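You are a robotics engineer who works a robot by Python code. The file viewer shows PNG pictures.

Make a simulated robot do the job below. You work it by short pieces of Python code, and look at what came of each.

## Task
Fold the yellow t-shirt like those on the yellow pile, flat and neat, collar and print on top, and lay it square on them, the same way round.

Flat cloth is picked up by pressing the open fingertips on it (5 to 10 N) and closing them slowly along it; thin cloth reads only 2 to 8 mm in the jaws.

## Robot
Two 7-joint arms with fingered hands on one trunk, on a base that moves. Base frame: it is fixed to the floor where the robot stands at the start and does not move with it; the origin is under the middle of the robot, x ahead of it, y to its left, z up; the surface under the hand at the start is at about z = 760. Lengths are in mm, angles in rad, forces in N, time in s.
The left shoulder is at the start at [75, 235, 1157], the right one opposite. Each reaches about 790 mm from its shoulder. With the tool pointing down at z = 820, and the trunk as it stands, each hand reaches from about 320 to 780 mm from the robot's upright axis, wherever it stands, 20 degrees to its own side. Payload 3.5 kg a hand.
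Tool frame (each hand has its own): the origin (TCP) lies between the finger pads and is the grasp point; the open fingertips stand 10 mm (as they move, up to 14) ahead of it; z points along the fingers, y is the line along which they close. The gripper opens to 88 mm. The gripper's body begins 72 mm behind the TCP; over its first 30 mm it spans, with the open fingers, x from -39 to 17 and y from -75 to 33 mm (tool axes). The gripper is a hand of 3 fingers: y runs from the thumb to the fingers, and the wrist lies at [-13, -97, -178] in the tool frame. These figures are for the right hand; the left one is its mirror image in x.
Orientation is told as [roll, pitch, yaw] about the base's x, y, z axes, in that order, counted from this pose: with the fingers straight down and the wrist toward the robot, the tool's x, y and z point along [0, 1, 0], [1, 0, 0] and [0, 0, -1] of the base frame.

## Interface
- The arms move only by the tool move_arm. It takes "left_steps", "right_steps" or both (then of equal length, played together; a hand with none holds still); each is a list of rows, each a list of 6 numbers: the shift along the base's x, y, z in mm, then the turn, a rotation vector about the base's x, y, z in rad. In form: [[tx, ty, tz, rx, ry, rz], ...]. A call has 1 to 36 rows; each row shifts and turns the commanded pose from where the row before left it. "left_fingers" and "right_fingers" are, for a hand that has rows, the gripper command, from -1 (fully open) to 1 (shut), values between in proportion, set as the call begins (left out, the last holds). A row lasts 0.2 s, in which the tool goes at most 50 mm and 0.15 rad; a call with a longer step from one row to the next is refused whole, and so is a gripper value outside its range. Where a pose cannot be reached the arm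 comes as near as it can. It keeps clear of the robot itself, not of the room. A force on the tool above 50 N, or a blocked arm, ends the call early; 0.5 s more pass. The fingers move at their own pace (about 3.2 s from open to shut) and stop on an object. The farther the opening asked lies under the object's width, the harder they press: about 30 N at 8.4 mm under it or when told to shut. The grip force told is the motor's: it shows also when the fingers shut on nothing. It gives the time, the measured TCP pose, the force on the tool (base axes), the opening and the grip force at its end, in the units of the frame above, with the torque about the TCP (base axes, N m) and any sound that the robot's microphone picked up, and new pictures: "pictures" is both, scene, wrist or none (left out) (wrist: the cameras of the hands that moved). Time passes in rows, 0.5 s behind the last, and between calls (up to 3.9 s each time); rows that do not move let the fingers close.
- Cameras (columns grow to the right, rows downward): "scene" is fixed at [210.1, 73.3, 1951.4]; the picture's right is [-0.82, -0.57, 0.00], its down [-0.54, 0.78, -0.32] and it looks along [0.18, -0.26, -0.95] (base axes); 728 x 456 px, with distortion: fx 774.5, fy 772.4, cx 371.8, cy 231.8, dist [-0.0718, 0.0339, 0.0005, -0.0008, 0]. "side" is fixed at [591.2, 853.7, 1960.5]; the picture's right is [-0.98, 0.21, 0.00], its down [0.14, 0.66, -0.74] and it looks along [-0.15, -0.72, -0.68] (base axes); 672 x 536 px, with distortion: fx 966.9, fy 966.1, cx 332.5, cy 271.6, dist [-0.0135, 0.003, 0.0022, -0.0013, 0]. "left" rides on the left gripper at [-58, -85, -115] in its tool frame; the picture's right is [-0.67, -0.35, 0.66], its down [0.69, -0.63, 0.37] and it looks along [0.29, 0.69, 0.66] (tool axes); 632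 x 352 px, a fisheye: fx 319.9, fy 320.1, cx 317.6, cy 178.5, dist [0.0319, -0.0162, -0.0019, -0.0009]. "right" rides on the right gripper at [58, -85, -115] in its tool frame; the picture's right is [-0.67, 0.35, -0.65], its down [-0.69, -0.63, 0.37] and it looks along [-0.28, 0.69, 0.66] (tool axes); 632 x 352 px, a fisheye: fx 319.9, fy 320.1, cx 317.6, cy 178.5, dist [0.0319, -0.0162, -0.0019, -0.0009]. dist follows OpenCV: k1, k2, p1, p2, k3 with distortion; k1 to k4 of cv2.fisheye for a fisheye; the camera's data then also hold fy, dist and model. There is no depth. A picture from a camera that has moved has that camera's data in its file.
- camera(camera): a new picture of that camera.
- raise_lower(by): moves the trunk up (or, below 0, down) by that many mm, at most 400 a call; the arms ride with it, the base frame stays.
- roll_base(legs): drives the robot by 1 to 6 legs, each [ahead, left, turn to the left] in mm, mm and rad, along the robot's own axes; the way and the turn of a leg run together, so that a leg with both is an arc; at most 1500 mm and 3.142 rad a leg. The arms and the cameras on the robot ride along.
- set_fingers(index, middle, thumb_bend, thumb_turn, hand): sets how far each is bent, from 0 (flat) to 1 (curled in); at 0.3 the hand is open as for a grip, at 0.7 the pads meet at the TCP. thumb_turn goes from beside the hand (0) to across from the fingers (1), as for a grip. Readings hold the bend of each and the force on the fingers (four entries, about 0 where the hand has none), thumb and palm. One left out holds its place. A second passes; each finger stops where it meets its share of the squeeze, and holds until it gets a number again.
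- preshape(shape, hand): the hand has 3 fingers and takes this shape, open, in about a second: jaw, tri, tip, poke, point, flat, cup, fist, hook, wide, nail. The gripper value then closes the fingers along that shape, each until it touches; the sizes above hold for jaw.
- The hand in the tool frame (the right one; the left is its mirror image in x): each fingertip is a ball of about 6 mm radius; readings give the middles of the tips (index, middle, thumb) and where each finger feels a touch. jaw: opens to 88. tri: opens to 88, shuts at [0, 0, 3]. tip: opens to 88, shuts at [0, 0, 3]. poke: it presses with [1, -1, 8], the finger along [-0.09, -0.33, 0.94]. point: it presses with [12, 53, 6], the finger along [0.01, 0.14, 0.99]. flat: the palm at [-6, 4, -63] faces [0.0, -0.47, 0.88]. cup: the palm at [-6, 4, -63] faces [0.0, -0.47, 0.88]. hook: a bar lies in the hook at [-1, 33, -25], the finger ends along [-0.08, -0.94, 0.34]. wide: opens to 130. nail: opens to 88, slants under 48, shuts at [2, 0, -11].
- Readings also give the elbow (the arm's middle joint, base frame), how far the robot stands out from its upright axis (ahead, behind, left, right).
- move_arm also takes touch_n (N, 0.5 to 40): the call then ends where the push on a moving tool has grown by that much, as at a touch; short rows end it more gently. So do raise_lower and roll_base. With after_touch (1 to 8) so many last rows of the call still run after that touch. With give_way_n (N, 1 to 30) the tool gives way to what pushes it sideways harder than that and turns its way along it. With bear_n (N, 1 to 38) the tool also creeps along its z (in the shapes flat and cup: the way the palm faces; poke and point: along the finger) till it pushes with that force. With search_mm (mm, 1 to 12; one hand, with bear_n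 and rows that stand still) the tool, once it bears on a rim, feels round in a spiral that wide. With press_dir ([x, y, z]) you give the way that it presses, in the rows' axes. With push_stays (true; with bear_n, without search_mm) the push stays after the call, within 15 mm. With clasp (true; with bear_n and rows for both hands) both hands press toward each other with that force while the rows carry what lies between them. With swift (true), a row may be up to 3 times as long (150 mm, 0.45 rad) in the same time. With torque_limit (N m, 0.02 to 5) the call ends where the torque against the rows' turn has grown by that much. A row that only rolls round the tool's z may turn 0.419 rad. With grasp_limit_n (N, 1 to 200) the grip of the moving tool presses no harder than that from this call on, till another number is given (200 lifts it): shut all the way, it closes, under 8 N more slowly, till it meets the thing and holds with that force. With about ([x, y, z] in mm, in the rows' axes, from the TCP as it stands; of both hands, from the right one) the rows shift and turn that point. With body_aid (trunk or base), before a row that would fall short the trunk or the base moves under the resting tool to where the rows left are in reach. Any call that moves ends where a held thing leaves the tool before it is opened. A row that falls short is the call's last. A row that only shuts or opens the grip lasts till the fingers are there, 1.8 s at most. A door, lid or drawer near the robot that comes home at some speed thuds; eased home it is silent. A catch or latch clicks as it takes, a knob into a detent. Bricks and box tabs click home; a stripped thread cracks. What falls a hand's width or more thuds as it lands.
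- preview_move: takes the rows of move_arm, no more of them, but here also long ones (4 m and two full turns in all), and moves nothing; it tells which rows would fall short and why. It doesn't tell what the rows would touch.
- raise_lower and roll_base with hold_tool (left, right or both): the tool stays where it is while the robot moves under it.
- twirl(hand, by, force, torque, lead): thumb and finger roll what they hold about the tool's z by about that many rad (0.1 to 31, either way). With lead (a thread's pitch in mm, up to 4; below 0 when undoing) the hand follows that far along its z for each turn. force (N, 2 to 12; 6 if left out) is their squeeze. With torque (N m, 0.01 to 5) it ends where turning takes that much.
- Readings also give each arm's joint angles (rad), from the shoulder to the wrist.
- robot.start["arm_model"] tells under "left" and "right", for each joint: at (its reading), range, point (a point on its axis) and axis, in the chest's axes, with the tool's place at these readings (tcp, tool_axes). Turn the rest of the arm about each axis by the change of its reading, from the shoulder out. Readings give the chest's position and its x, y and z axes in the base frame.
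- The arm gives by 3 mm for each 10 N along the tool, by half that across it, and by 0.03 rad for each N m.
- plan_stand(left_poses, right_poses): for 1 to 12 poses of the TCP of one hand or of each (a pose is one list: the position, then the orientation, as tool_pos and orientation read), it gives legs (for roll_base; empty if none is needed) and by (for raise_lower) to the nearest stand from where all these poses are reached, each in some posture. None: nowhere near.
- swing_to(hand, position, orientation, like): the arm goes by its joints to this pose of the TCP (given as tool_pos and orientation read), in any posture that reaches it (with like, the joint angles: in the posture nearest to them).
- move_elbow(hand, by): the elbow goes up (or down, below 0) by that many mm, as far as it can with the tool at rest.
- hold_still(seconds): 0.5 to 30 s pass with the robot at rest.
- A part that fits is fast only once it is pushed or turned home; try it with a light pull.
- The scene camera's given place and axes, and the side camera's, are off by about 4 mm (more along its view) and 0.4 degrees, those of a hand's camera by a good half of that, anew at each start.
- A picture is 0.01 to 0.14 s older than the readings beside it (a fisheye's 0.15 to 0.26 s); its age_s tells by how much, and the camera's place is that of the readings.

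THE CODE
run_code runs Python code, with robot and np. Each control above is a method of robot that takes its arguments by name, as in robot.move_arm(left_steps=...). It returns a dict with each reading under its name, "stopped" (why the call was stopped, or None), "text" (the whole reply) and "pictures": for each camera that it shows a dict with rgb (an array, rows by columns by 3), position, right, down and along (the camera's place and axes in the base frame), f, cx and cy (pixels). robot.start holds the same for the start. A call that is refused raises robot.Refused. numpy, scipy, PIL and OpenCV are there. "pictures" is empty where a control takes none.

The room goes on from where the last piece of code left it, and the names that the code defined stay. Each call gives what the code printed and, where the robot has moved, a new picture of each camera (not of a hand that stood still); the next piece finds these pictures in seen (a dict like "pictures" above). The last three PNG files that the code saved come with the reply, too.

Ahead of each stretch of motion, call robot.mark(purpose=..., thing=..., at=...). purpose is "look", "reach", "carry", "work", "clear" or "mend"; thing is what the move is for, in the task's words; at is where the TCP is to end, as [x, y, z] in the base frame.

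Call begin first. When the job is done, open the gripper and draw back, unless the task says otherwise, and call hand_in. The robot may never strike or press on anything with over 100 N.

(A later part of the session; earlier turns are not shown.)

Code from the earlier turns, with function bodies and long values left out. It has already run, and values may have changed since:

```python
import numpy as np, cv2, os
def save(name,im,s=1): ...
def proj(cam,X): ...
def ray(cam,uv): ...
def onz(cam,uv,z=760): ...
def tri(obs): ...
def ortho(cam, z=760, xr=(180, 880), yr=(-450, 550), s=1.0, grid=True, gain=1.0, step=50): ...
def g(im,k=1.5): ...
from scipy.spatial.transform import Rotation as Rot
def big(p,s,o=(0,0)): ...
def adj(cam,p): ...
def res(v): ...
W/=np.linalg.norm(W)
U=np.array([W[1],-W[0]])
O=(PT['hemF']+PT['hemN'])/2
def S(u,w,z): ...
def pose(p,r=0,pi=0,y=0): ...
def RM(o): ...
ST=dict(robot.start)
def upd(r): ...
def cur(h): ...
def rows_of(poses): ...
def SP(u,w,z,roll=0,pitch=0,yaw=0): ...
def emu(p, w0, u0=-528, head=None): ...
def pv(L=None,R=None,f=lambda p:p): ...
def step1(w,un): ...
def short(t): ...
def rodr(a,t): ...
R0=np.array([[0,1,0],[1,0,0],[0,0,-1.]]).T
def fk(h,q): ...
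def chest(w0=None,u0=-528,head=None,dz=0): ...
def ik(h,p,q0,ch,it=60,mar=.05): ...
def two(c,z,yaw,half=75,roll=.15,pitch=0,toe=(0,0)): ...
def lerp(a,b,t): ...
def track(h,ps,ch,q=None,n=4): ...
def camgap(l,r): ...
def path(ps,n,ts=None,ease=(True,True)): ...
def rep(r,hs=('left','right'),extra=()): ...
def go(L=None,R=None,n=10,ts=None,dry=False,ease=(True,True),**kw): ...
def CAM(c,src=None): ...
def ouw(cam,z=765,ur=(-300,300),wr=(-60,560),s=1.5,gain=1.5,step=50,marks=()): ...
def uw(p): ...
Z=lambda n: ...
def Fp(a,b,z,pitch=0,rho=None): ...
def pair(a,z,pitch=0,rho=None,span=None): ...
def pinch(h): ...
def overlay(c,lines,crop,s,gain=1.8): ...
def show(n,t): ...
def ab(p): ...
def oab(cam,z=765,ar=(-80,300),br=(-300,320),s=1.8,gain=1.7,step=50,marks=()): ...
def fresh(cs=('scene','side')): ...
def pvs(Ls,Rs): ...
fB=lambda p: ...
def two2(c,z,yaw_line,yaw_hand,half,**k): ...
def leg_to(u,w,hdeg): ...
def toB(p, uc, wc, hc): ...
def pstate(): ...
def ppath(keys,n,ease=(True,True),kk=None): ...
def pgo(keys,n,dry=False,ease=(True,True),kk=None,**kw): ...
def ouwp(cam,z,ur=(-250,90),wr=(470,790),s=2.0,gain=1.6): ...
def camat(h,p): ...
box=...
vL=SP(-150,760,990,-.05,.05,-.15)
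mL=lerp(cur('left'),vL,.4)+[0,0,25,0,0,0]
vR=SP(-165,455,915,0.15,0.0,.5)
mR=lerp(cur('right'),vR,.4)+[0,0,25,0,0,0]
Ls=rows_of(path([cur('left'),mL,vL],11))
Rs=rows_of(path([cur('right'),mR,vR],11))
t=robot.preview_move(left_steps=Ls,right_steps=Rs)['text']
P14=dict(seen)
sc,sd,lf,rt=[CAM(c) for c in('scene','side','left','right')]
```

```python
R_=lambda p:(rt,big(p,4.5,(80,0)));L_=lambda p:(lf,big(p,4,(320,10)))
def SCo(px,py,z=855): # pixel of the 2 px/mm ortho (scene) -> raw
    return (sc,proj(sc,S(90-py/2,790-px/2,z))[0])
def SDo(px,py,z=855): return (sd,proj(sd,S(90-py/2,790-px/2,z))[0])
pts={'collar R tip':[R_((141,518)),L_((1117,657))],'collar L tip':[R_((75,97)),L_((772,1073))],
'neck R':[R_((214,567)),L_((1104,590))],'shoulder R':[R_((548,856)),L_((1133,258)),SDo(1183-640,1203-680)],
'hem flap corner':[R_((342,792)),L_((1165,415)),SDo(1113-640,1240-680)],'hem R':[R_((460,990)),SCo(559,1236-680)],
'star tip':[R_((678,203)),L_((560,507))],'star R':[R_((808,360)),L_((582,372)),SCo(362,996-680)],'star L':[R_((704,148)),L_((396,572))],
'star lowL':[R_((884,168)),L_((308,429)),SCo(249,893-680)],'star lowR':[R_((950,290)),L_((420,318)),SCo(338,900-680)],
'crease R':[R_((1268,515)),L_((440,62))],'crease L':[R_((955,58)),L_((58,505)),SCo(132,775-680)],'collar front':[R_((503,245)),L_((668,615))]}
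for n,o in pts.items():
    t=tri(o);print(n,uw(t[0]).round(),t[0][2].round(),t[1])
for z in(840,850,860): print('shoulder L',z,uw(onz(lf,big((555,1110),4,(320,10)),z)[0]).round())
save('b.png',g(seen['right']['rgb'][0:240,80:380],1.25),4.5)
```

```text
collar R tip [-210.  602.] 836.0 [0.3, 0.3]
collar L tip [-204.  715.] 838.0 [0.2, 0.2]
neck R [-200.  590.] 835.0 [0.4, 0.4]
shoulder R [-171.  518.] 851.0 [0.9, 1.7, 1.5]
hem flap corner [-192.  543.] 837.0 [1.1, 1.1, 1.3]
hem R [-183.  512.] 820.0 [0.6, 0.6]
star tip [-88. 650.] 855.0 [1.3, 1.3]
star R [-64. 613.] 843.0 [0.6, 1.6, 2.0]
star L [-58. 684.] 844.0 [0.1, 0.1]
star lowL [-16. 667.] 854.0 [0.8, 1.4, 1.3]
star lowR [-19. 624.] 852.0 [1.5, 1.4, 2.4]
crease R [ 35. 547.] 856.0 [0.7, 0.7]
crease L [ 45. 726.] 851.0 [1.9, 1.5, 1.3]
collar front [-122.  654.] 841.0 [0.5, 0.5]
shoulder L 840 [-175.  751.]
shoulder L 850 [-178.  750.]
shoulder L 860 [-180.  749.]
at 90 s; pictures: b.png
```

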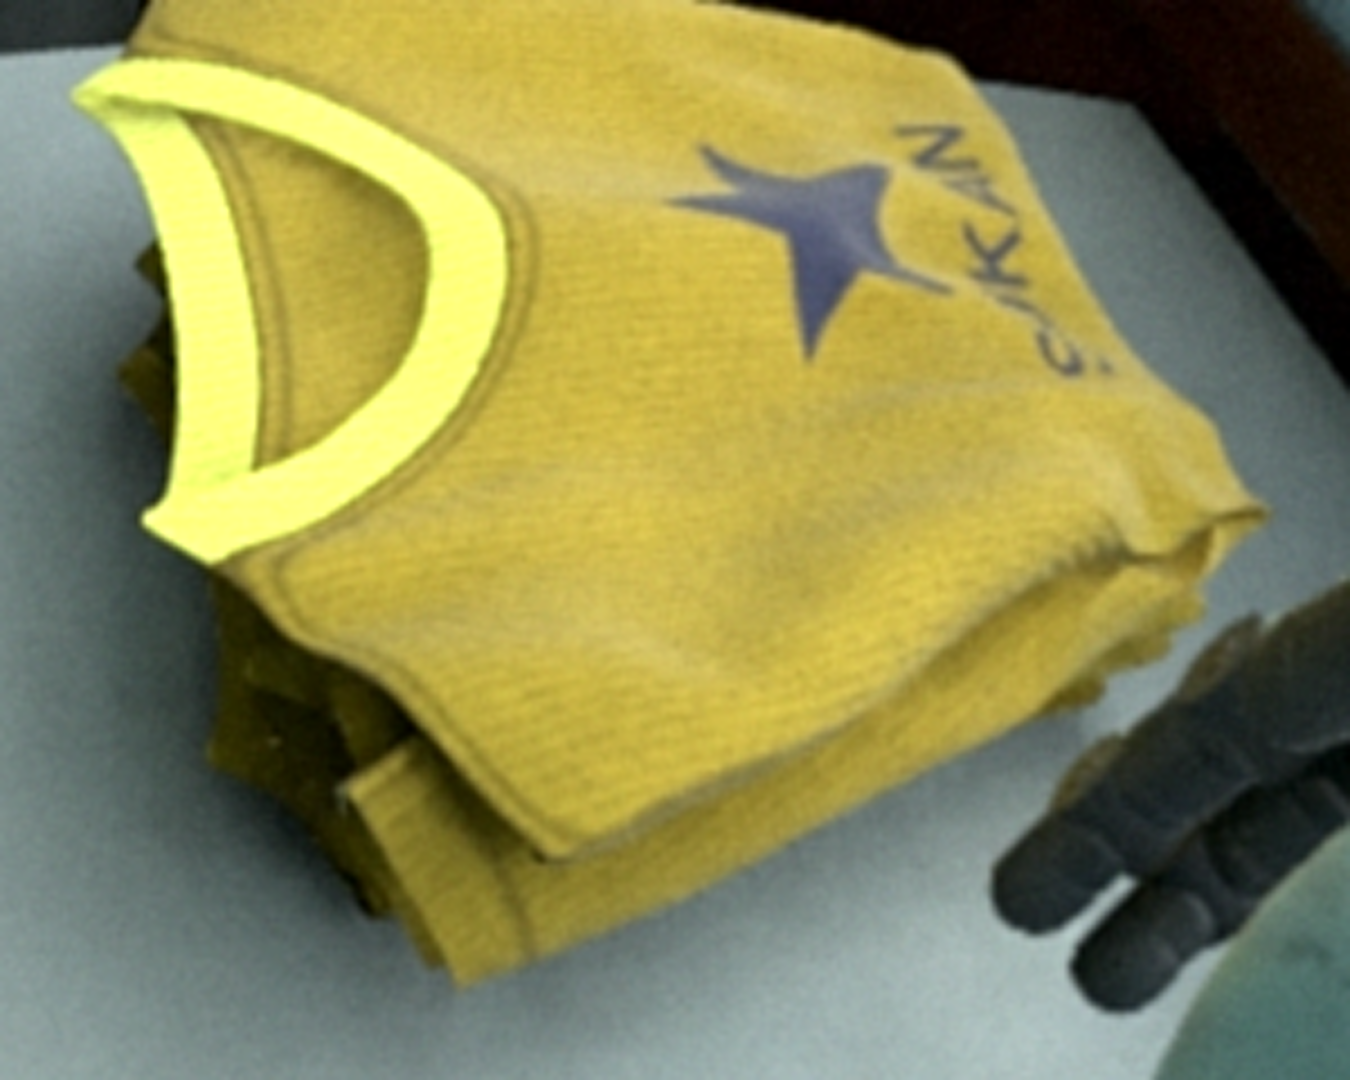

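```python
U3=np.r_[U,0];W3=np.r_[W,0];Z3=np.array([0,0,1.])
def side_pose(h,u,w,z,tilt=.35,phi=-.15,yaw=0):
    # fingers point inwards along the crease; thumb toward the robot; phi>0 turns the fingers' side up about the crease
    sg=1 if h=='right' else -1
    zt=sg*np.cos(tilt)*W3-np.sin(tilt)*Z3;yt=U3.copy();xt=np.cross(yt,zt)
    M=np.c_[xt,yt,zt];M=Rot.from_rotvec(sg*yaw*Z3).as_matrix()@M
    M=Rot.from_rotvec(-phi*W3).as_matrix()@M
    return np.r_[S(u,w,z),Rot.from_matrix(M@R0.T).as_euler('xyz')]
def sp2(u,half,z,wc=636,**kw): return side_pose('left',u,wc+half,z,**kw),side_pose('right',u,wc-half,z,**kw)
for ph in(0,.5,.9,1.3):
  for tl in(.35,.2):
    sq=[sp2(30,140,860),sp2(32,48,842),sp2(-80,48,950,phi=ph*.6,tilt=tl),sp2(-200,48,1075,phi=ph,tilt=tl),sp2(-80,48,930,phi=ph*.6,tilt=tl),sp2(38,48,845),sp2(35,150,880)]
    print(ph,tl,pvs([s[0] for s in sq],[s[1] for s in sq]))
for p in sp2(32,48,842):
    print(p.round(2),uw(p[:3]+RM(p[3:]).apply(R0@[0,-97,-178])).round(),(p[:3]+RM(p[3:]).apply(R0@[0,-97,-178]))[2].round())
```

```text
0 0.35 right: row 4 (row 4: joint 4 at its end; short by 33.0 mm and 0.0 rad; another posture of the a
0 0.2 right: row 4 (row 4: the arm would meet the robot's body; short by 27.0 mm and 0.0 rad; another
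0.5 0.35 right: row 4 (row 4: joint 4 at its end; short by 22.0 mm and 0.017 rad; another posture of the
0.5 0.2 every row is in reach
0.9 0.35 every row is in reach
0.9 0.2 every row is in reach
1.3 0.35 every row is in reach
1.3 0.2 every row is in reach
[ 6.0288e+02  2.4852e+02  8.4200e+02 -1.2200e+00  1.5000e-01 -1.6000e-01] [-55. 851.] 917.0
[ 5.8721e+02  1.5380e+02  8.4200e+02  1.2200e+00  1.5000e-01 -1.6000e-01] [-55. 421.] 917.0
at 90 s; pictures: scene, side
```

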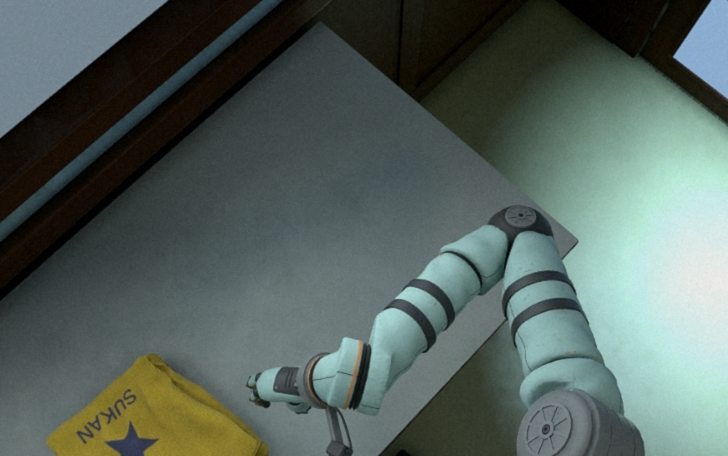

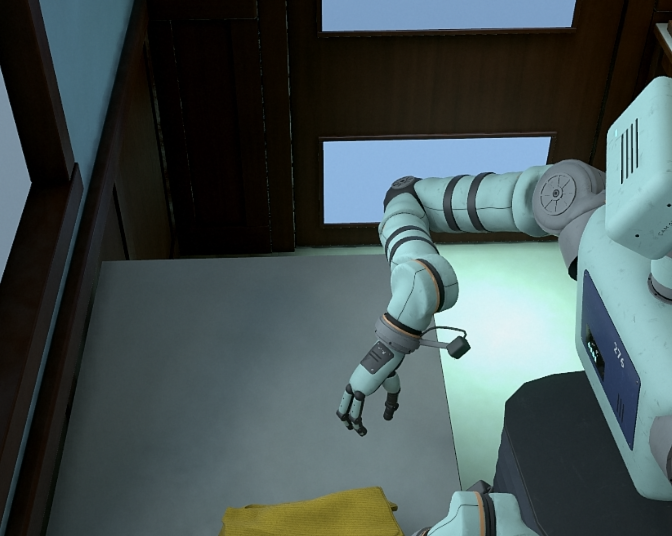

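```python
pl,pr=sp2(30,135,850)
mL=lerp(cur('left'),pl,.55)+np.r_[15*W,15,0,0,0];mR=lerp(cur('right'),pr,.55)+np.r_[-10*W,10,0,0,0]
Ls=rows_of(path([cur('left'),mL,pl],14));Rs=rows_of(path([cur('right'),mR,pr],14))
t=robot.preview_move(left_steps=Ls,right_steps=Rs)['text'];print(t,np.linalg.norm(np.array(Ls+Rs)[:,3:],axis=1).max())
if 'every row' in t:
    robot.mark(purpose='mend',thing='yellow t-shirt: side flap that rolled out',at=sp2(35,48,842)[1][:3].tolist())
    r=robot.move_arm(left_steps=Ls,right_steps=Rs,left_fingers=-.7,right_fingers=-.7);rep(r,extra=('elbow','fingertips'))
```

```text
every row is in reach
left fingertips at the last pose, as now bent (base frame): [[636.0, 326.0, 850.0], [634.0, 331.0, 837.0], [593.0, 336.0, 852.0]]
right fingertips at the last pose, as now bent (base frame): [[593.0, 71.0, 850.0], [591.0, 65.0, 836.0], [550.0, 75.0, 852.0]] 0.10883632764177016
t 93.2 stopped None
left uw [ 30.1 770.8] ('tool_pos', [615.2, 334.5, 849.5]) ('orientation', [-1.227, 0.155, -0.167]) ('wrist_force', [2.0, -1.6, 0.6]) ('width', 74.6) ('grasp_force', 0.0) ('elbow', [283.0, 575.0, 992.0]) ('fingertips', [[-4.5, 42.9, 4.8], [9.4, 43.0, 3.7], [0.1, -44.3, 1.9]])
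right uw [ 30.2 500.5] ('tool_pos', [571.1, 67.8, 849.6]) ('orientation', [1.215, 0.147, -0.166]) ('wrist_force', [4.0, -2.8, 2.2]) ('width', 76.7) ('grasp_force', 0.0) ('elbow', [192.0, -208.0, 908.0]) ('fingertips', [[4.3, 43.2, 4.2], [-10.1, 42.4, 3.7], [-0.4, -43.9, 2.9]])
left joints allow a turn about the tool's z of: [0.698, -1.571]
right joints allow a turn about the tool's z of: [2.094, 0.0]
at 93 s; pictures: scene, right, left, side
```

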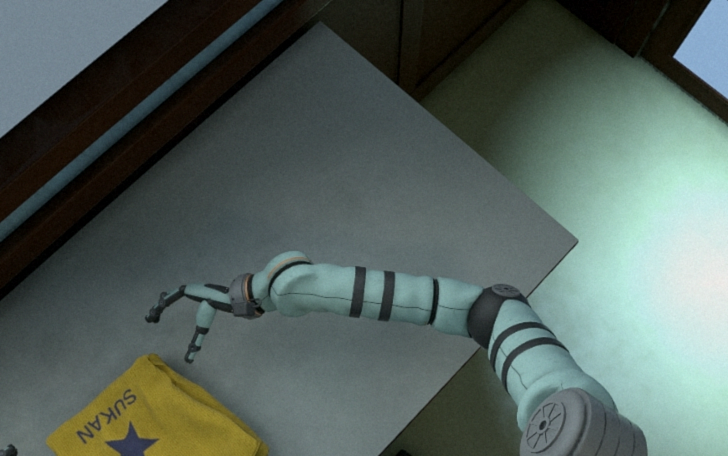

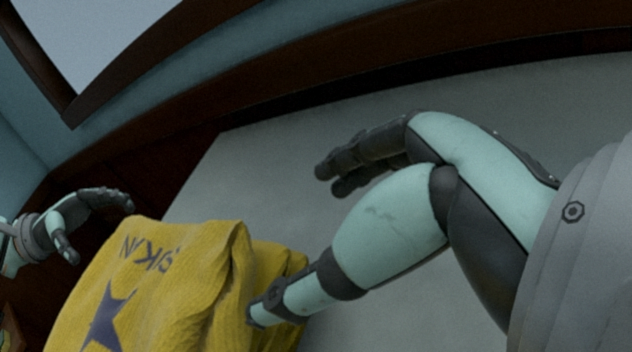

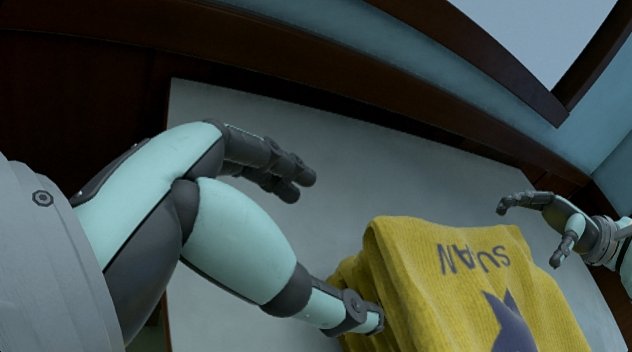

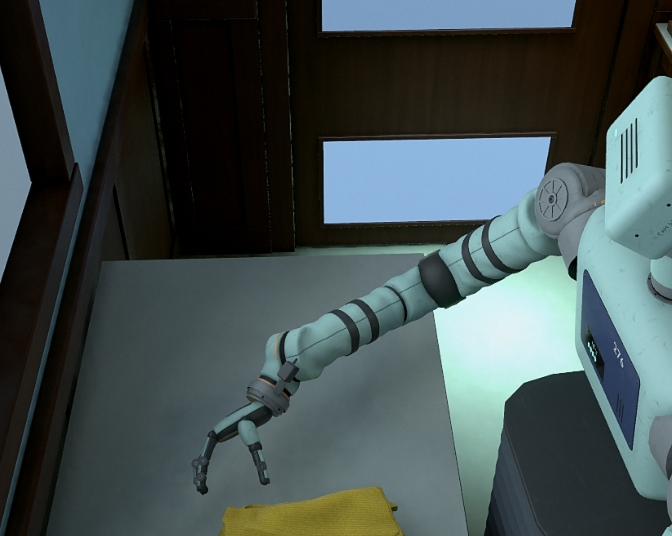

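```python
P15=dict(seen)
sc,sd,lf,rt=[CAM(c) for c in('scene','side','left','right')]
def ovz(cam,w,ur=(-70,70),zr=(790,875),s=5,gain=1.9):
    us=np.arange(ur[0],ur[1],1/s);zs=np.arange(zr[1],zr[0],-1/s);Ug,Zg=np.meshgrid(us,zs)
    XY=O+Ug.reshape(-1,1)*U+w*W
    u=proj(cam,np.c_[XY,Zg.ravel()]).reshape(Ug.shape+(2,)).astype(np.float32)
    im=g(cv2.remap(np.ascontiguousarray(cam['rgb']),u[...,0],u[...,1],cv2.INTER_CUBIC),gain);ov=im.copy()
    for z in range(zr[0],zr[1],10):
        r_=int((zr[1]-z)*s);cv2.line(ov,(0,r_),(im.shape[1],r_),(0,255,255),1)
        for t in(im,ov):cv2.putText(t,str(z),(2,r_-2),0,.4,(255,0,0),1)
    for x in range(ur[0]+10,ur[1],20):
        c_=int((x-ur[0])*s);cv2.line(ov,(c_,0),(c_,im.shape[0]),(0,255,255),1)
        for t in(im,ov):cv2.putText(t,str(x),(c_+2,12),0,.4,(255,0,0),1)
    return cv2.addWeighted(im,.8,ov,.2,0)
save('a.png',np.vstack([np.hstack([ovz(rt,547),ovz(lf,727)]),np.hstack([ovz(P14['right'],547,gain=1.4),ovz(sc,547)])]))
save('b.png',g(seen['right']['rgb'][200:352,130:330],2.0),6)
save('c.png',g(seen['left']['rgb'][200:352,310:510],2.0),6)
```

```text
at 93 s; pictures: a.png, b.png, c.png
```

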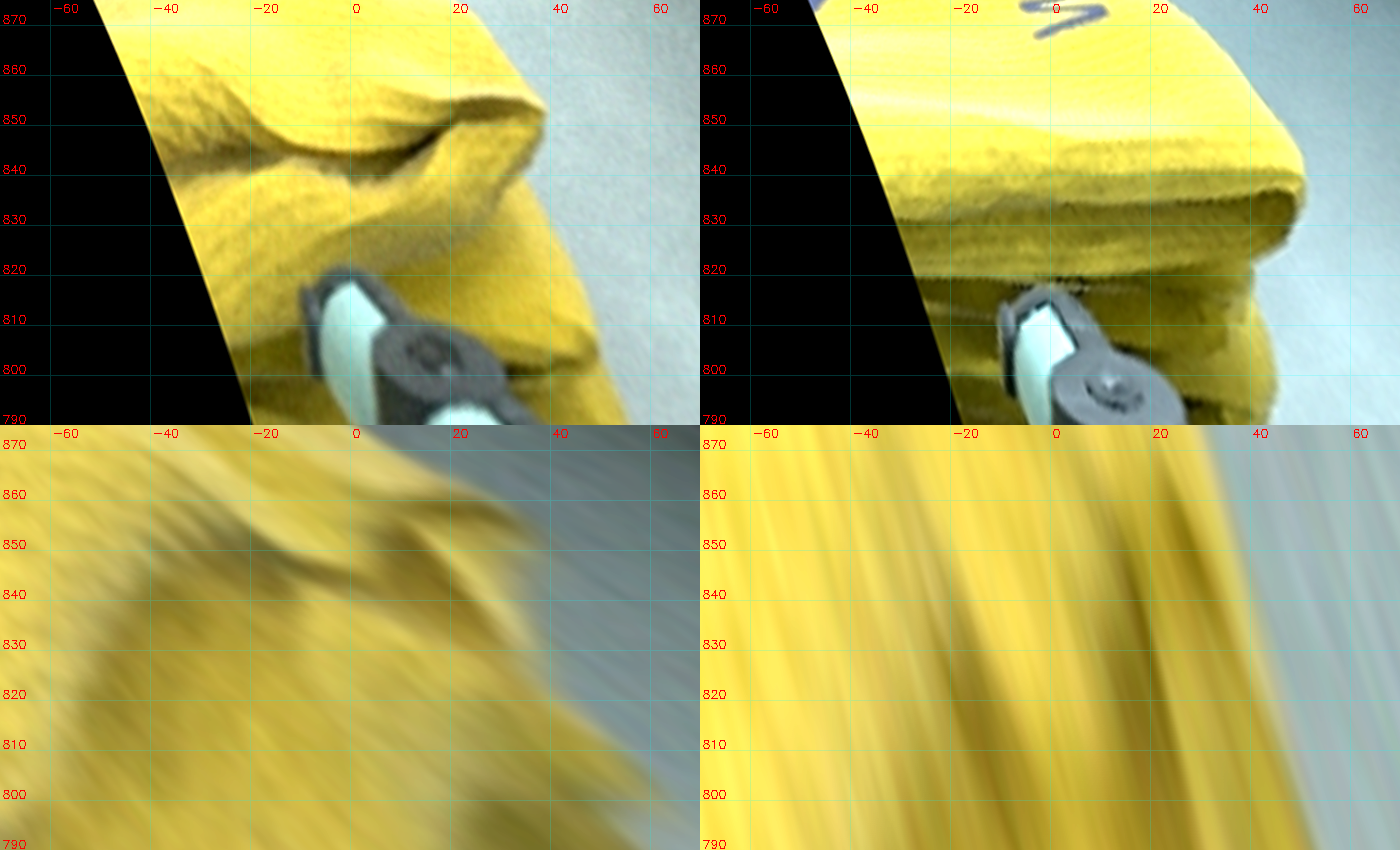

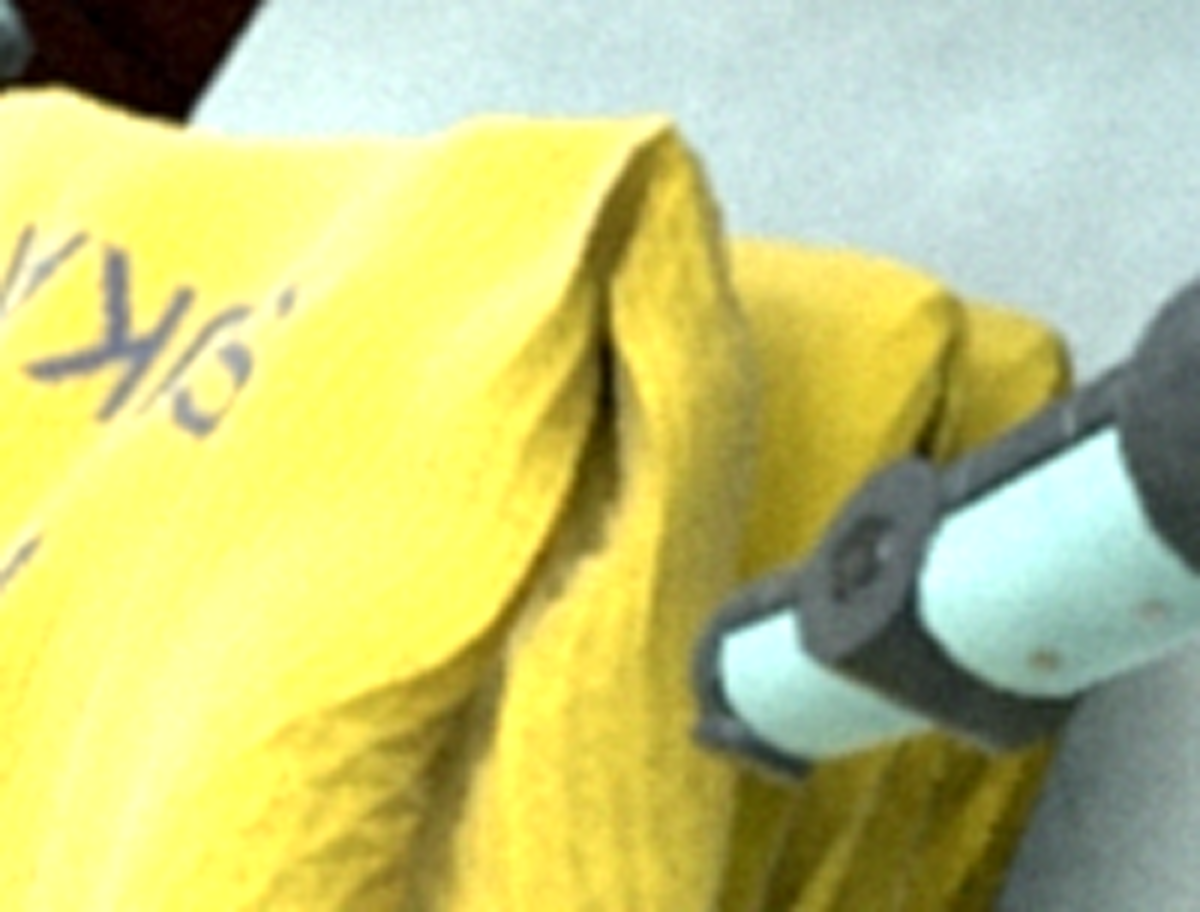

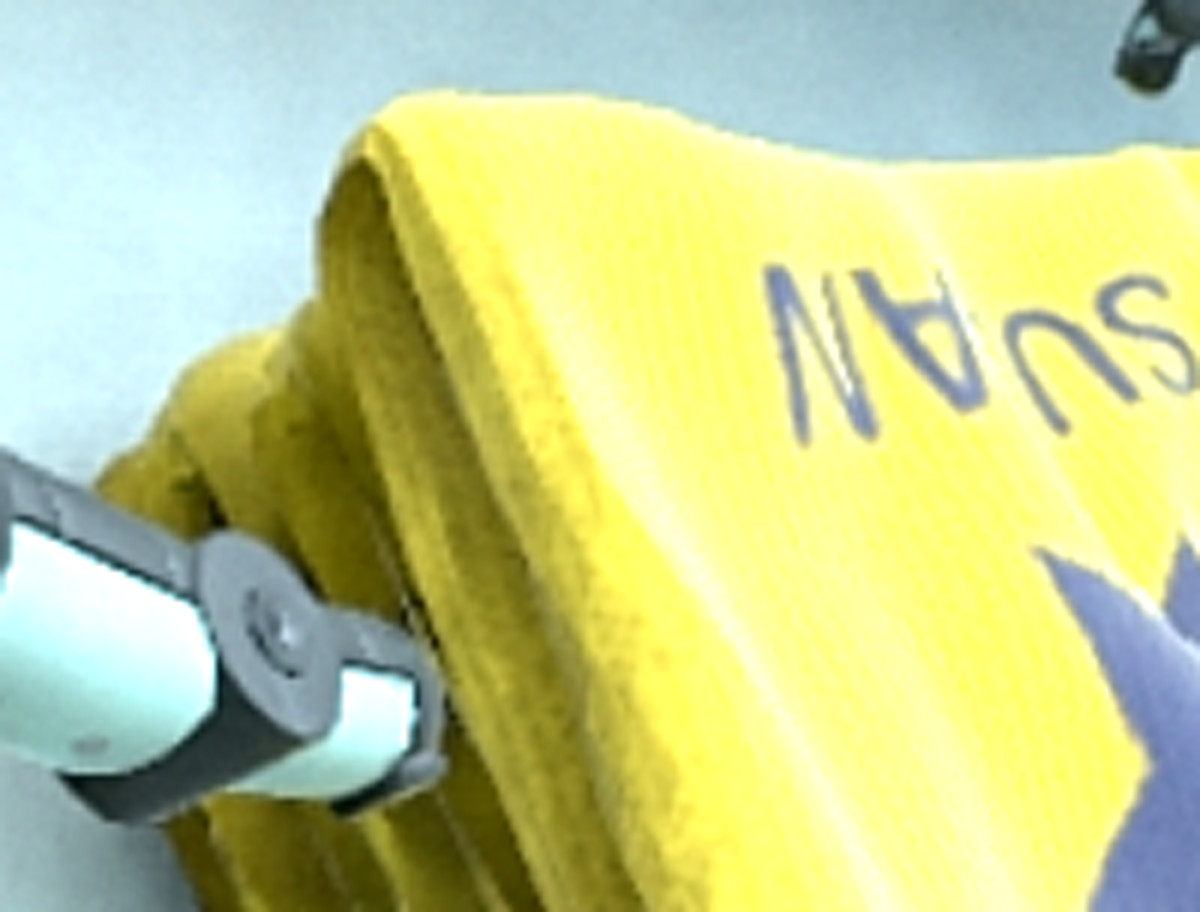

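```python
def tipw(h,i=2,p=None):
    p=cur(h) if p is None else p
    return p[:3]+RM(p[3:]).apply(R0@np.array(ST[h+'_fingertips'][i]))
for h,cam in(('left',lf),('right',rt)):
    t=tipw(h);print(h,uw(t).round(1),t[2].round(1),'px',((proj(cam,t)[0]-([310,200] if h=='left' else [130,200])+.5)*6).round())
def thumb_pose(h,u,w,z,ty,**kw):
    p=side_pose(h,u,w,z,**kw);p[:3]-=RM(p[3:]).apply(R0@[0,ty,2.5]);return p
Lk=[thumb_pose('left',8,742,834,-33.5),thumb_pose('left',8,732,832,-33.5),thumb_pose('left',8,719,832,-33.5)]
Rk=[thumb_pose('right',-24,527,852,-44),thumb_pose('right',-24,538,840.5,-44),thumb_pose('right',-24,553,837,-44)]
go(Lk,Rk,n=12,ts=[0,30,45,60],dry=True)
r=go(Lk,Rk,n=12,ts=[0,30,45,60],left_fingers=-.25)
for h in('left','right'):
    t=tipw(h);print(h,uw(t).round(1),t[2].round(1))
```

```text
left [-13.8 769.2] 855.6 px [389. 716.]
right [-13.5 503.2] 854.7 px [802. 691.]
{'left_steps': (np.float64(7.9), np.float64(0.002)), 'right_steps': (np.float64(7.2), np.float64(0.001))}
every row is in reach
left fingertips at the last pose, as now bent (base frame): [[660.0, 271.0, 825.0], [659.0, 277.0, 812.0], [575.0, 289.0, 834.0]]
right fingertips at the last pose, as now bent (base frame): [[612.0, 118.0, 828.0], [609.0, 114.0, 814.0], [526.0, 130.0, 837.0]]
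t 96.2 stopped None
left uw [ 41.1 721.4] ('tool_pos', [618.0, 283.9, 828.5]) ('orientation', [-1.22, 0.15, -0.166]) ('wrist_force', [2.3, 1.6, 0.6]) ('width', 57.1) ('grasp_force', 0.1) ('fingertips', [[-4.9, 33.1, 3.7], [9.2, 33.0, 2.4], [0.1, -34.5, 3.3]])
right uw [ 19.2 550.9] ('tool_pos', [568.5, 119.3, 831.3]) ('orientation', [1.22, 0.154, -0.166]) ('wrist_force', [6.4, -4.0, 1.8]) ('width', 74.1) ('grasp_force', 0.1) ('fingertips', [[4.3, 43.2, 4.2], [-10.1, 42.4, 3.7], [-0.8, -44.8, 2.0]])
left joints allow a turn about the tool's z of: [0.698, -1.571]
right joints allow a turn about the tool's z of: [2.269, -0.175]
left [  6.8 718.4] 832.4
right [-25.3 552.6] 836.8
at 96 s; pictures: scene, right, left, side
```

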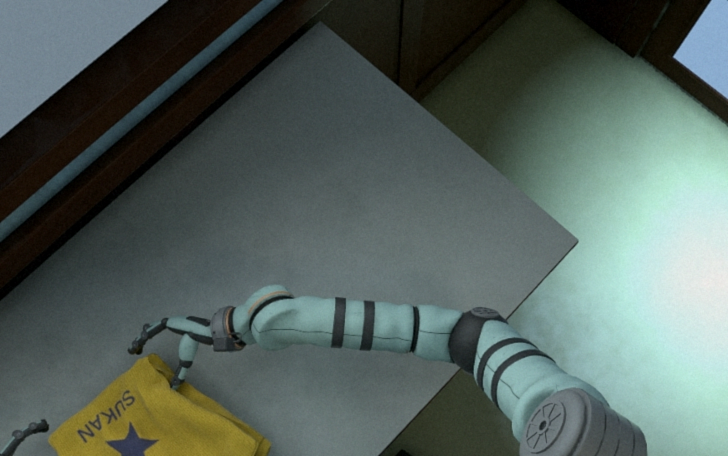

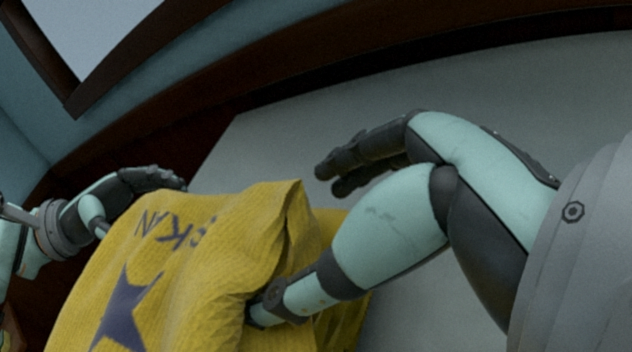

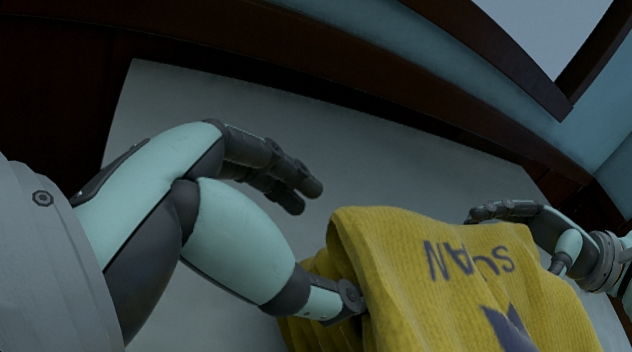

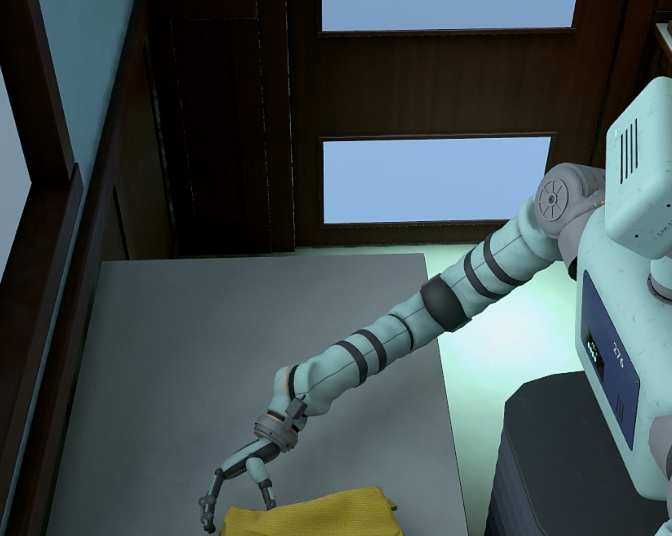

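```python
sc,sd,lf,rt=[CAM(c) for c in('scene','side','left','right')]
save('a.png',np.hstack([g(seen['right']['rgb'][170:352,170:350],1.8),g(seen['left']['rgb'][170:352,270:450],1.8)]),4)
save('b.png',g(seen['scene']['rgb'][310:456,100:290],1.8),6)
save('c.png',np.hstack([ovz(rt,550,gain=1.7),ovz(lf,727,gain=1.7)]))
```

```text
at 96 s; pictures: a.png, b.png, c.png
```

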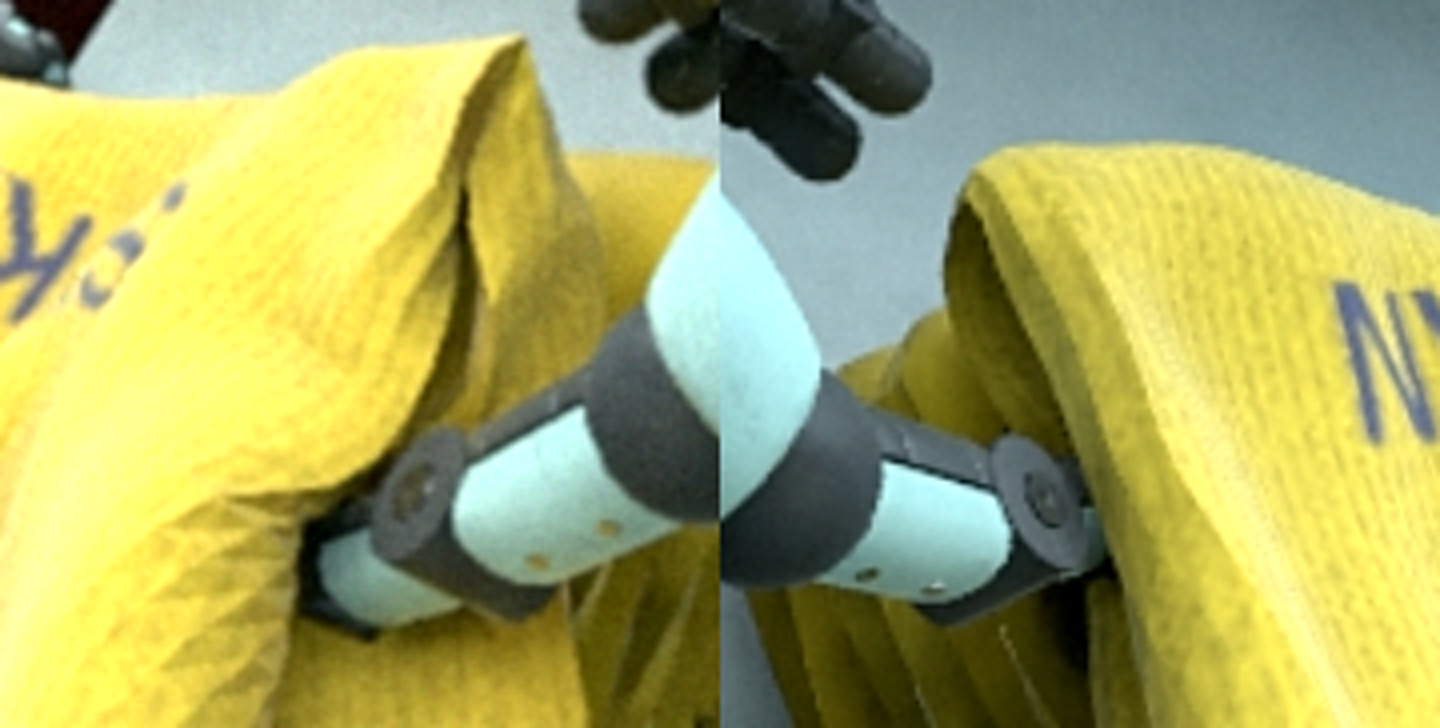

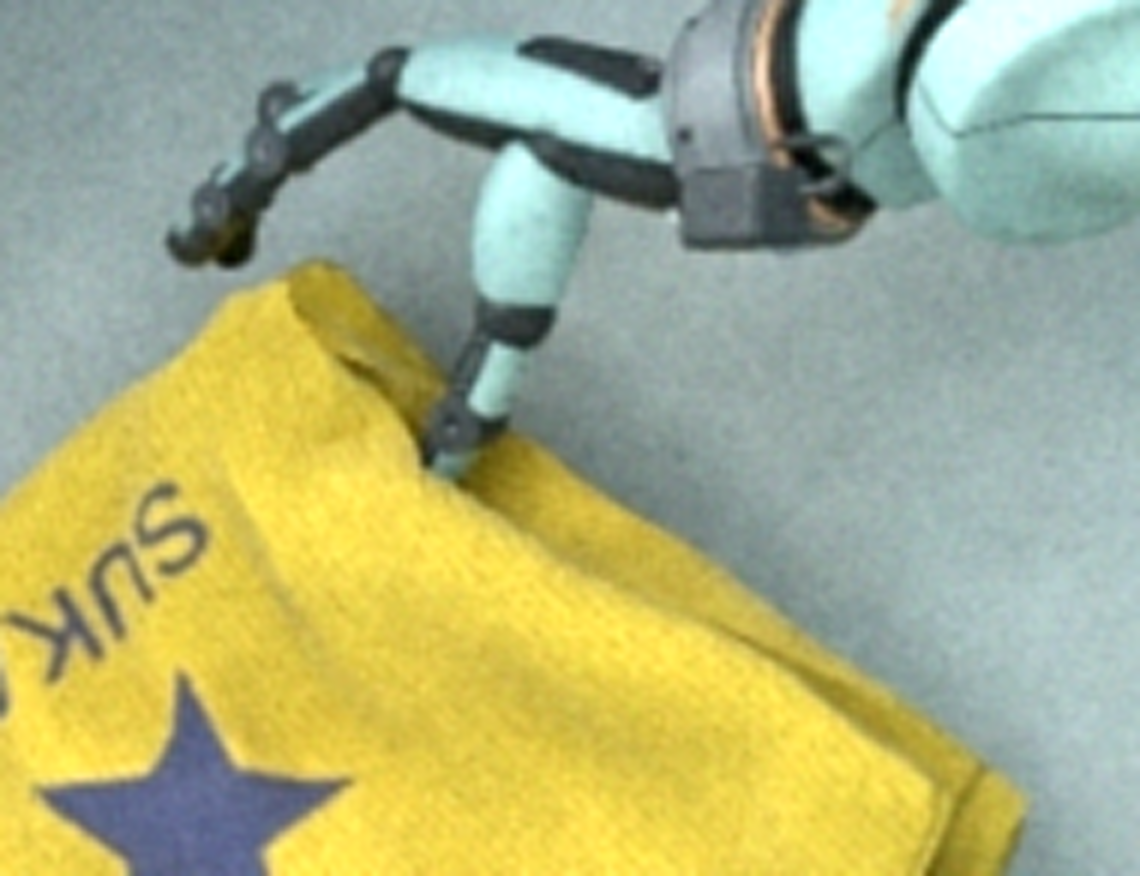

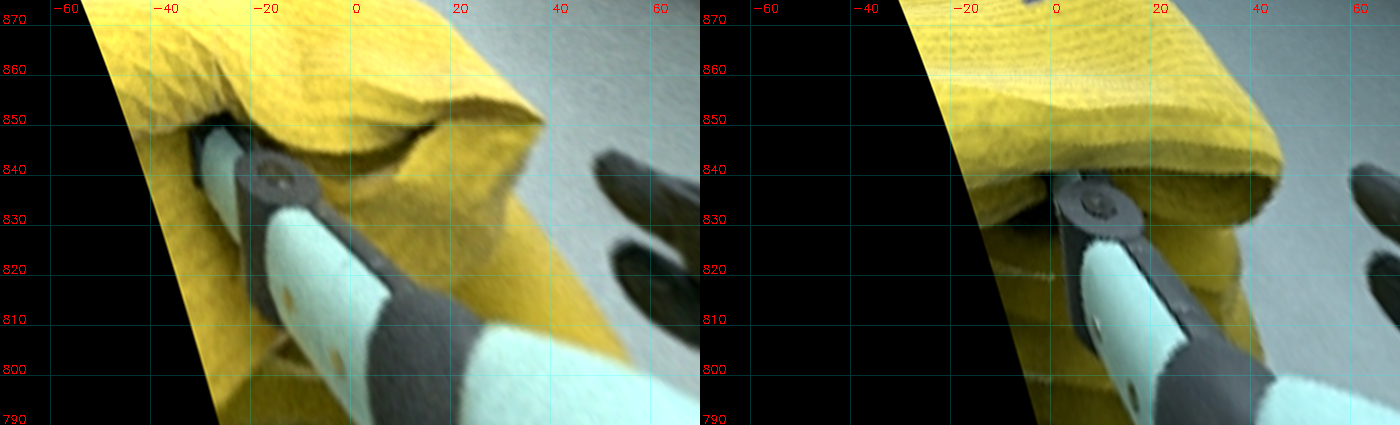

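```python
Lk=[thumb_pose('left',8,719,842,-34),thumb_pose('left',10,712,847,-34)]
Rk=[thumb_pose('right',-24,562,834.5,-44.5),thumb_pose('right',-22,573,835,-44.5)]
r=go(Lk,Rk,n=7,ts=[0,1,2])
for h in('left','right'):
    t=tipw(h);print(h,uw(t).round(1),t[2].round(1))
F=fresh(('left','right','scene'))
save('a.png',np.hstack([g(F['right']['rgb'][150:352,170:350],1.8),g(F['left']['rgb'][150:352,270:450],1.8)]),4)
save('b.png',g(F['scene']['rgb'][310:456,0:290],1.8),5)
```

```text
t 97.9 stopped None
left uw [ 44.2 714.6] ('tool_pos', [619.9, 276.7, 842.1]) ('orientation', [-1.22, 0.15, -0.166]) ('wrist_force', [3.1, 0.4, 1.2]) ('width', 57.1) ('grasp_force', 0.0) ('fingertips', [[-4.9, 33.1, 3.7], [9.2, 33.0, 2.4], [0.1, -34.5, 3.3]])
right uw [ 22.2 570.4] ('tool_pos', [574.7, 138.0, 829.3]) ('orientation', [1.22, 0.154, -0.164]) ('wrist_force', [2.6, -4.2, 2.3]) ('width', 74.5) ('grasp_force', 0.0) ('fingertips', [[4.3, 43.2, 4.2], [-10.1, 42.4, 3.7], [-0.8, -44.8, 2.0]])
left joints allow a turn about the tool's z of: [0.698, -1.571]
right joints allow a turn about the tool's z of: [2.094, -0.175]
left [  9.9 711.6] 846.0
right [-22.2 572. ] 834.8
at 98 s; pictures: scene, right, left, side, a.png, b.png
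```

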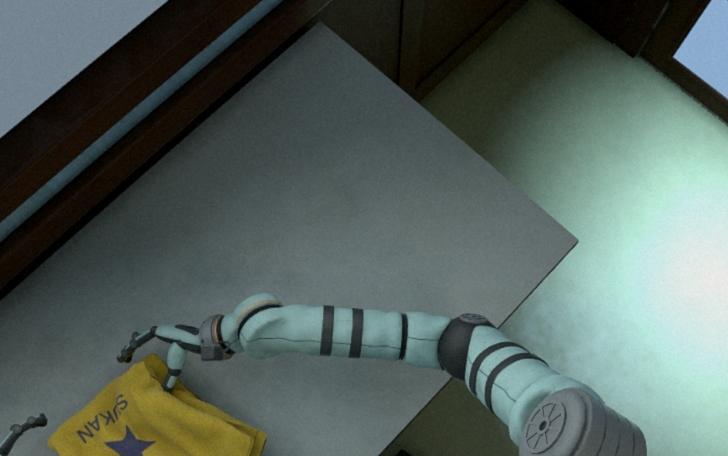

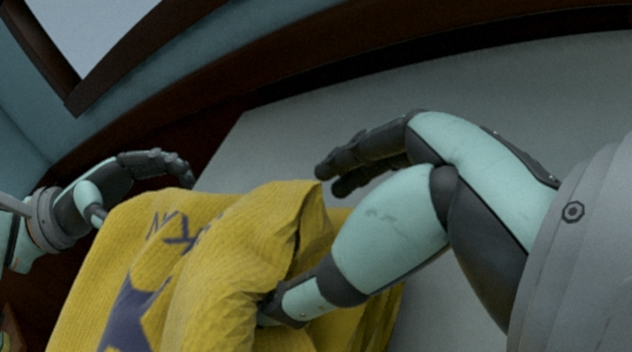

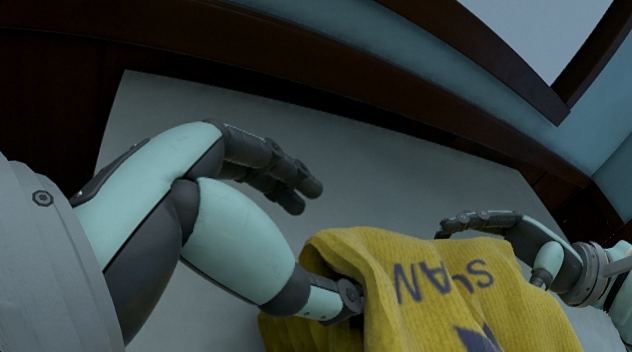

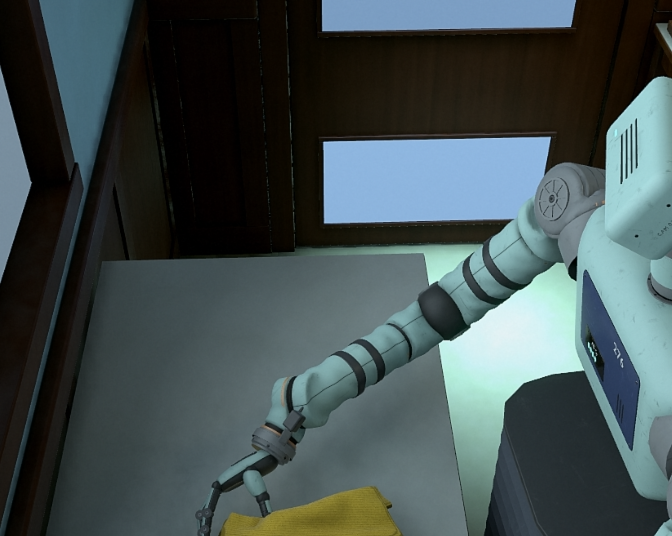

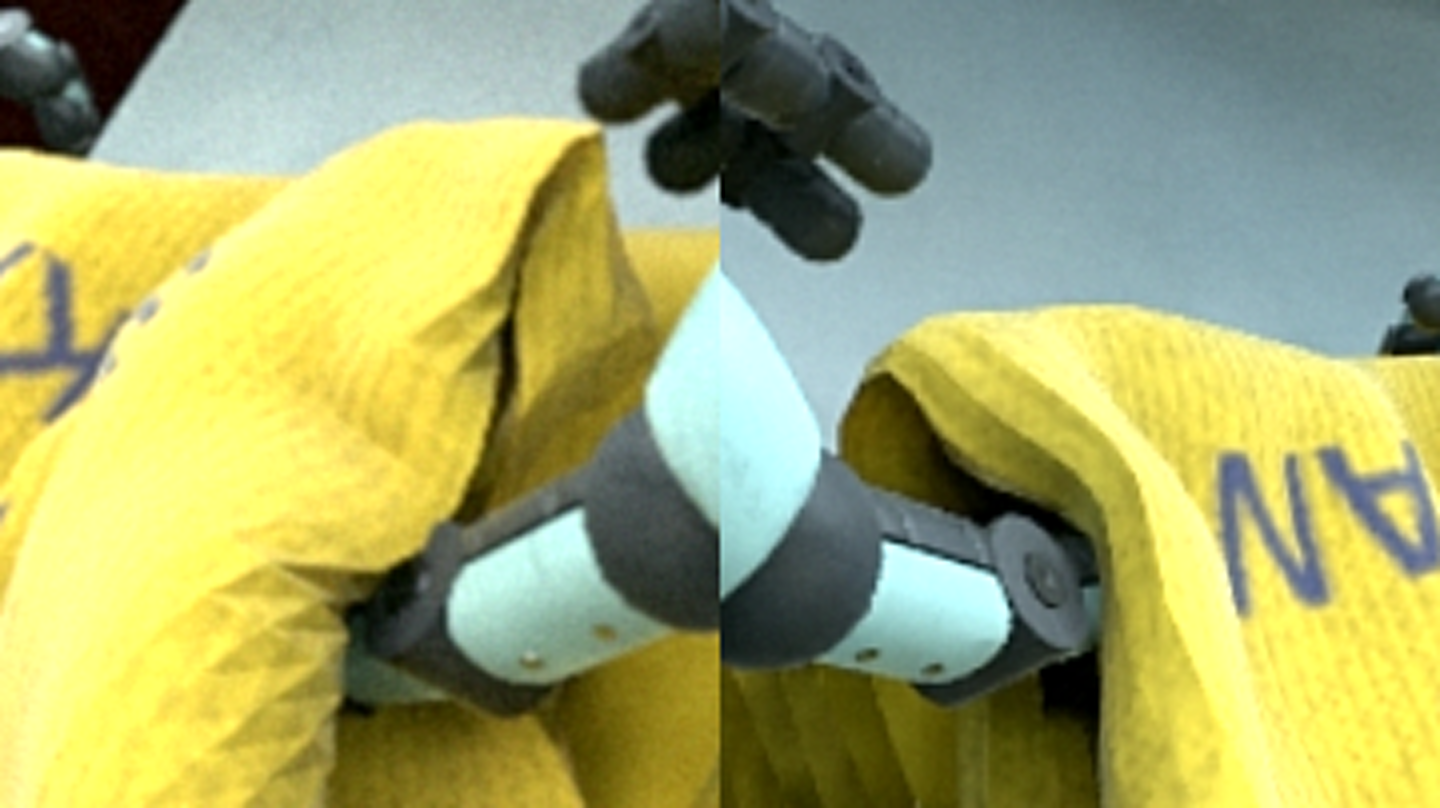

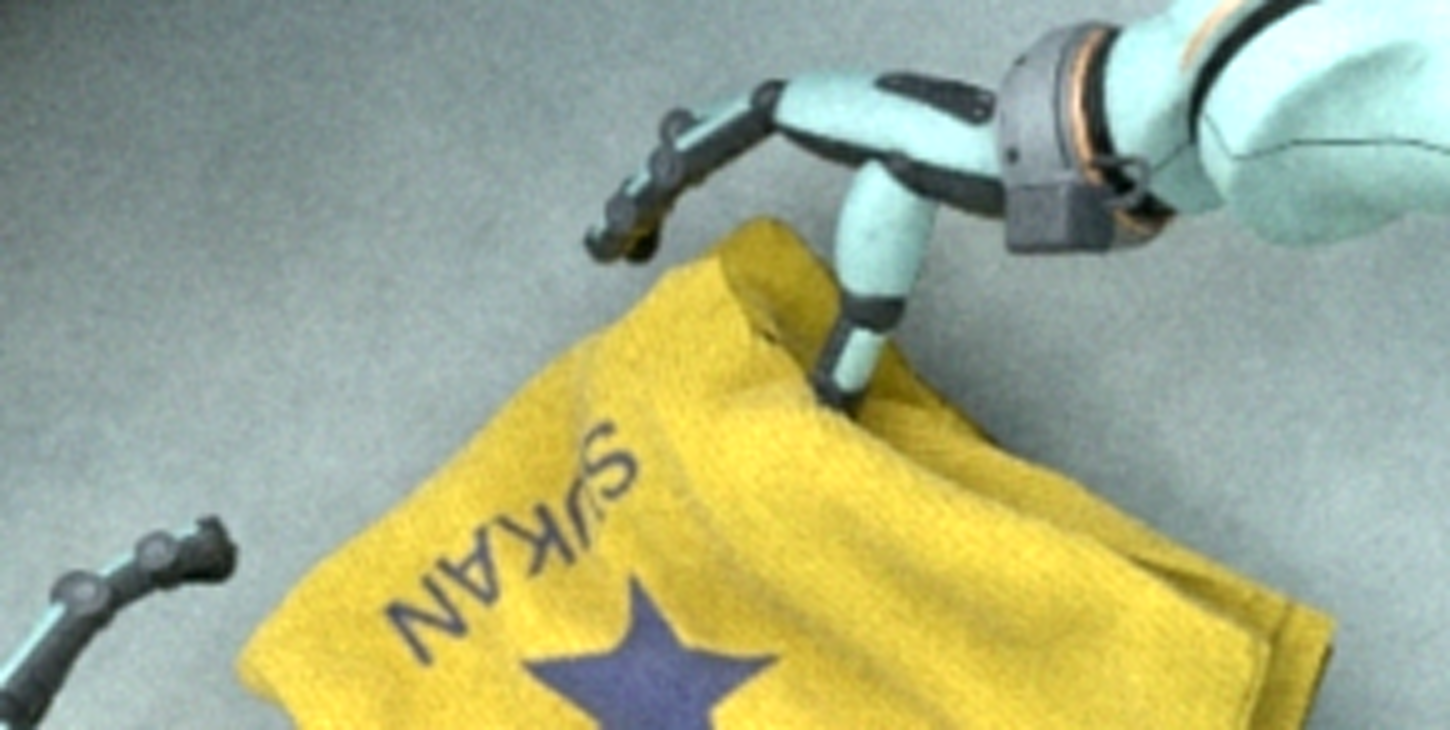

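```python
Lk=[thumb_pose('left',24,709,845,-34,tilt=.22),thumb_pose('left',4,705,844,-34,tilt=.12),thumb_pose('left',24,701,844,-34,tilt=.12)]
Rk=[thumb_pose('right',0,576,842,-44.5,tilt=.22),thumb_pose('right',-24,582,843,-44.5,tilt=.12),thumb_pose('right',2,588,843,-44.5,tilt=.12)]
Ls=sum([rows_of([a,lerp(a,b,.33),lerp(a,b,.67),b]) for a,b in zip([cur('left')]+Lk[:-1],Lk)],[])
Rs=sum([rows_of([a,lerp(a,b,.33),lerp(a,b,.67),b]) for a,b in zip([cur('right')]+Rk[:-1],Rk)],[])
t=robot.preview_move(left_steps=Ls,right_steps=Rs)['text'];print(t)
if 'every row' in t:
    r=robot.move_arm(left_steps=Ls,right_steps=Rs);rep(r,extra=('fingertips','elbow'))
    for h in('left','right'):
        t=tipw(h);print(h,uw(t).round(1),t[2].round(1))
    F=fresh(('left','right','scene'))
    save('a.png',np.hstack([g(F['right']['rgb'][150:352,170:350],1.8),g(F['left']['rgb'][150:352,270:450],1.8)]),4)
    save('b.png',g(F['scene']['rgb'][310:456,0:290],1.8),5)
```

```text
every row is in reach
left fingertips at the last pose, as now bent (base frame): [[664.0, 253.0, 839.0], [662.0, 256.0, 826.0], [598.0, 265.0, 844.0]]
right fingertips at the last pose, as now bent (base frame): [[644.0, 148.0, 835.0], [642.0, 146.0, 820.0], [558.0, 160.0, 843.0]]
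t 100.7 stopped None
left uw [ 57.2 703.1] ('tool_pos', [630.9, 263.2, 839.2]) ('orientation', [-1.449, 0.148, -0.155]) ('wrist_force', [2.5, -0.4, 1.7]) ('width', 57.3) ('grasp_force', 0.0) ('fingertips', [[-4.9, 33.1, 3.7], [9.2, 33.0, 2.4], [0.1, -34.5, 3.3]]) ('elbow', [289.0, 502.0, 942.0])
right uw [ 45.9 585.9] ('tool_pos', [600.6, 149.5, 836.4]) ('orientation', [1.456, 0.143, -0.162]) ('wrist_force', [4.3, -3.5, 1.5]) ('width', 74.3) ('grasp_force', 0.1) ('fingertips', [[4.3, 43.2, 4.2], [-10.1, 42.4, 3.7], [-0.8, -44.8, 2.0]]) ('elbow', [217.0, -133.0, 894.0])
left joints allow a turn about the tool's z of: [0.349, -1.396]
right joints allow a turn about the tool's z of: [0.0, 0.0]
left [ 23.1 699.5] 843.8
right [  1.4 587.7] 841.8
at 101 s; pictures: scene, right, left, side, a.png, b.png
```

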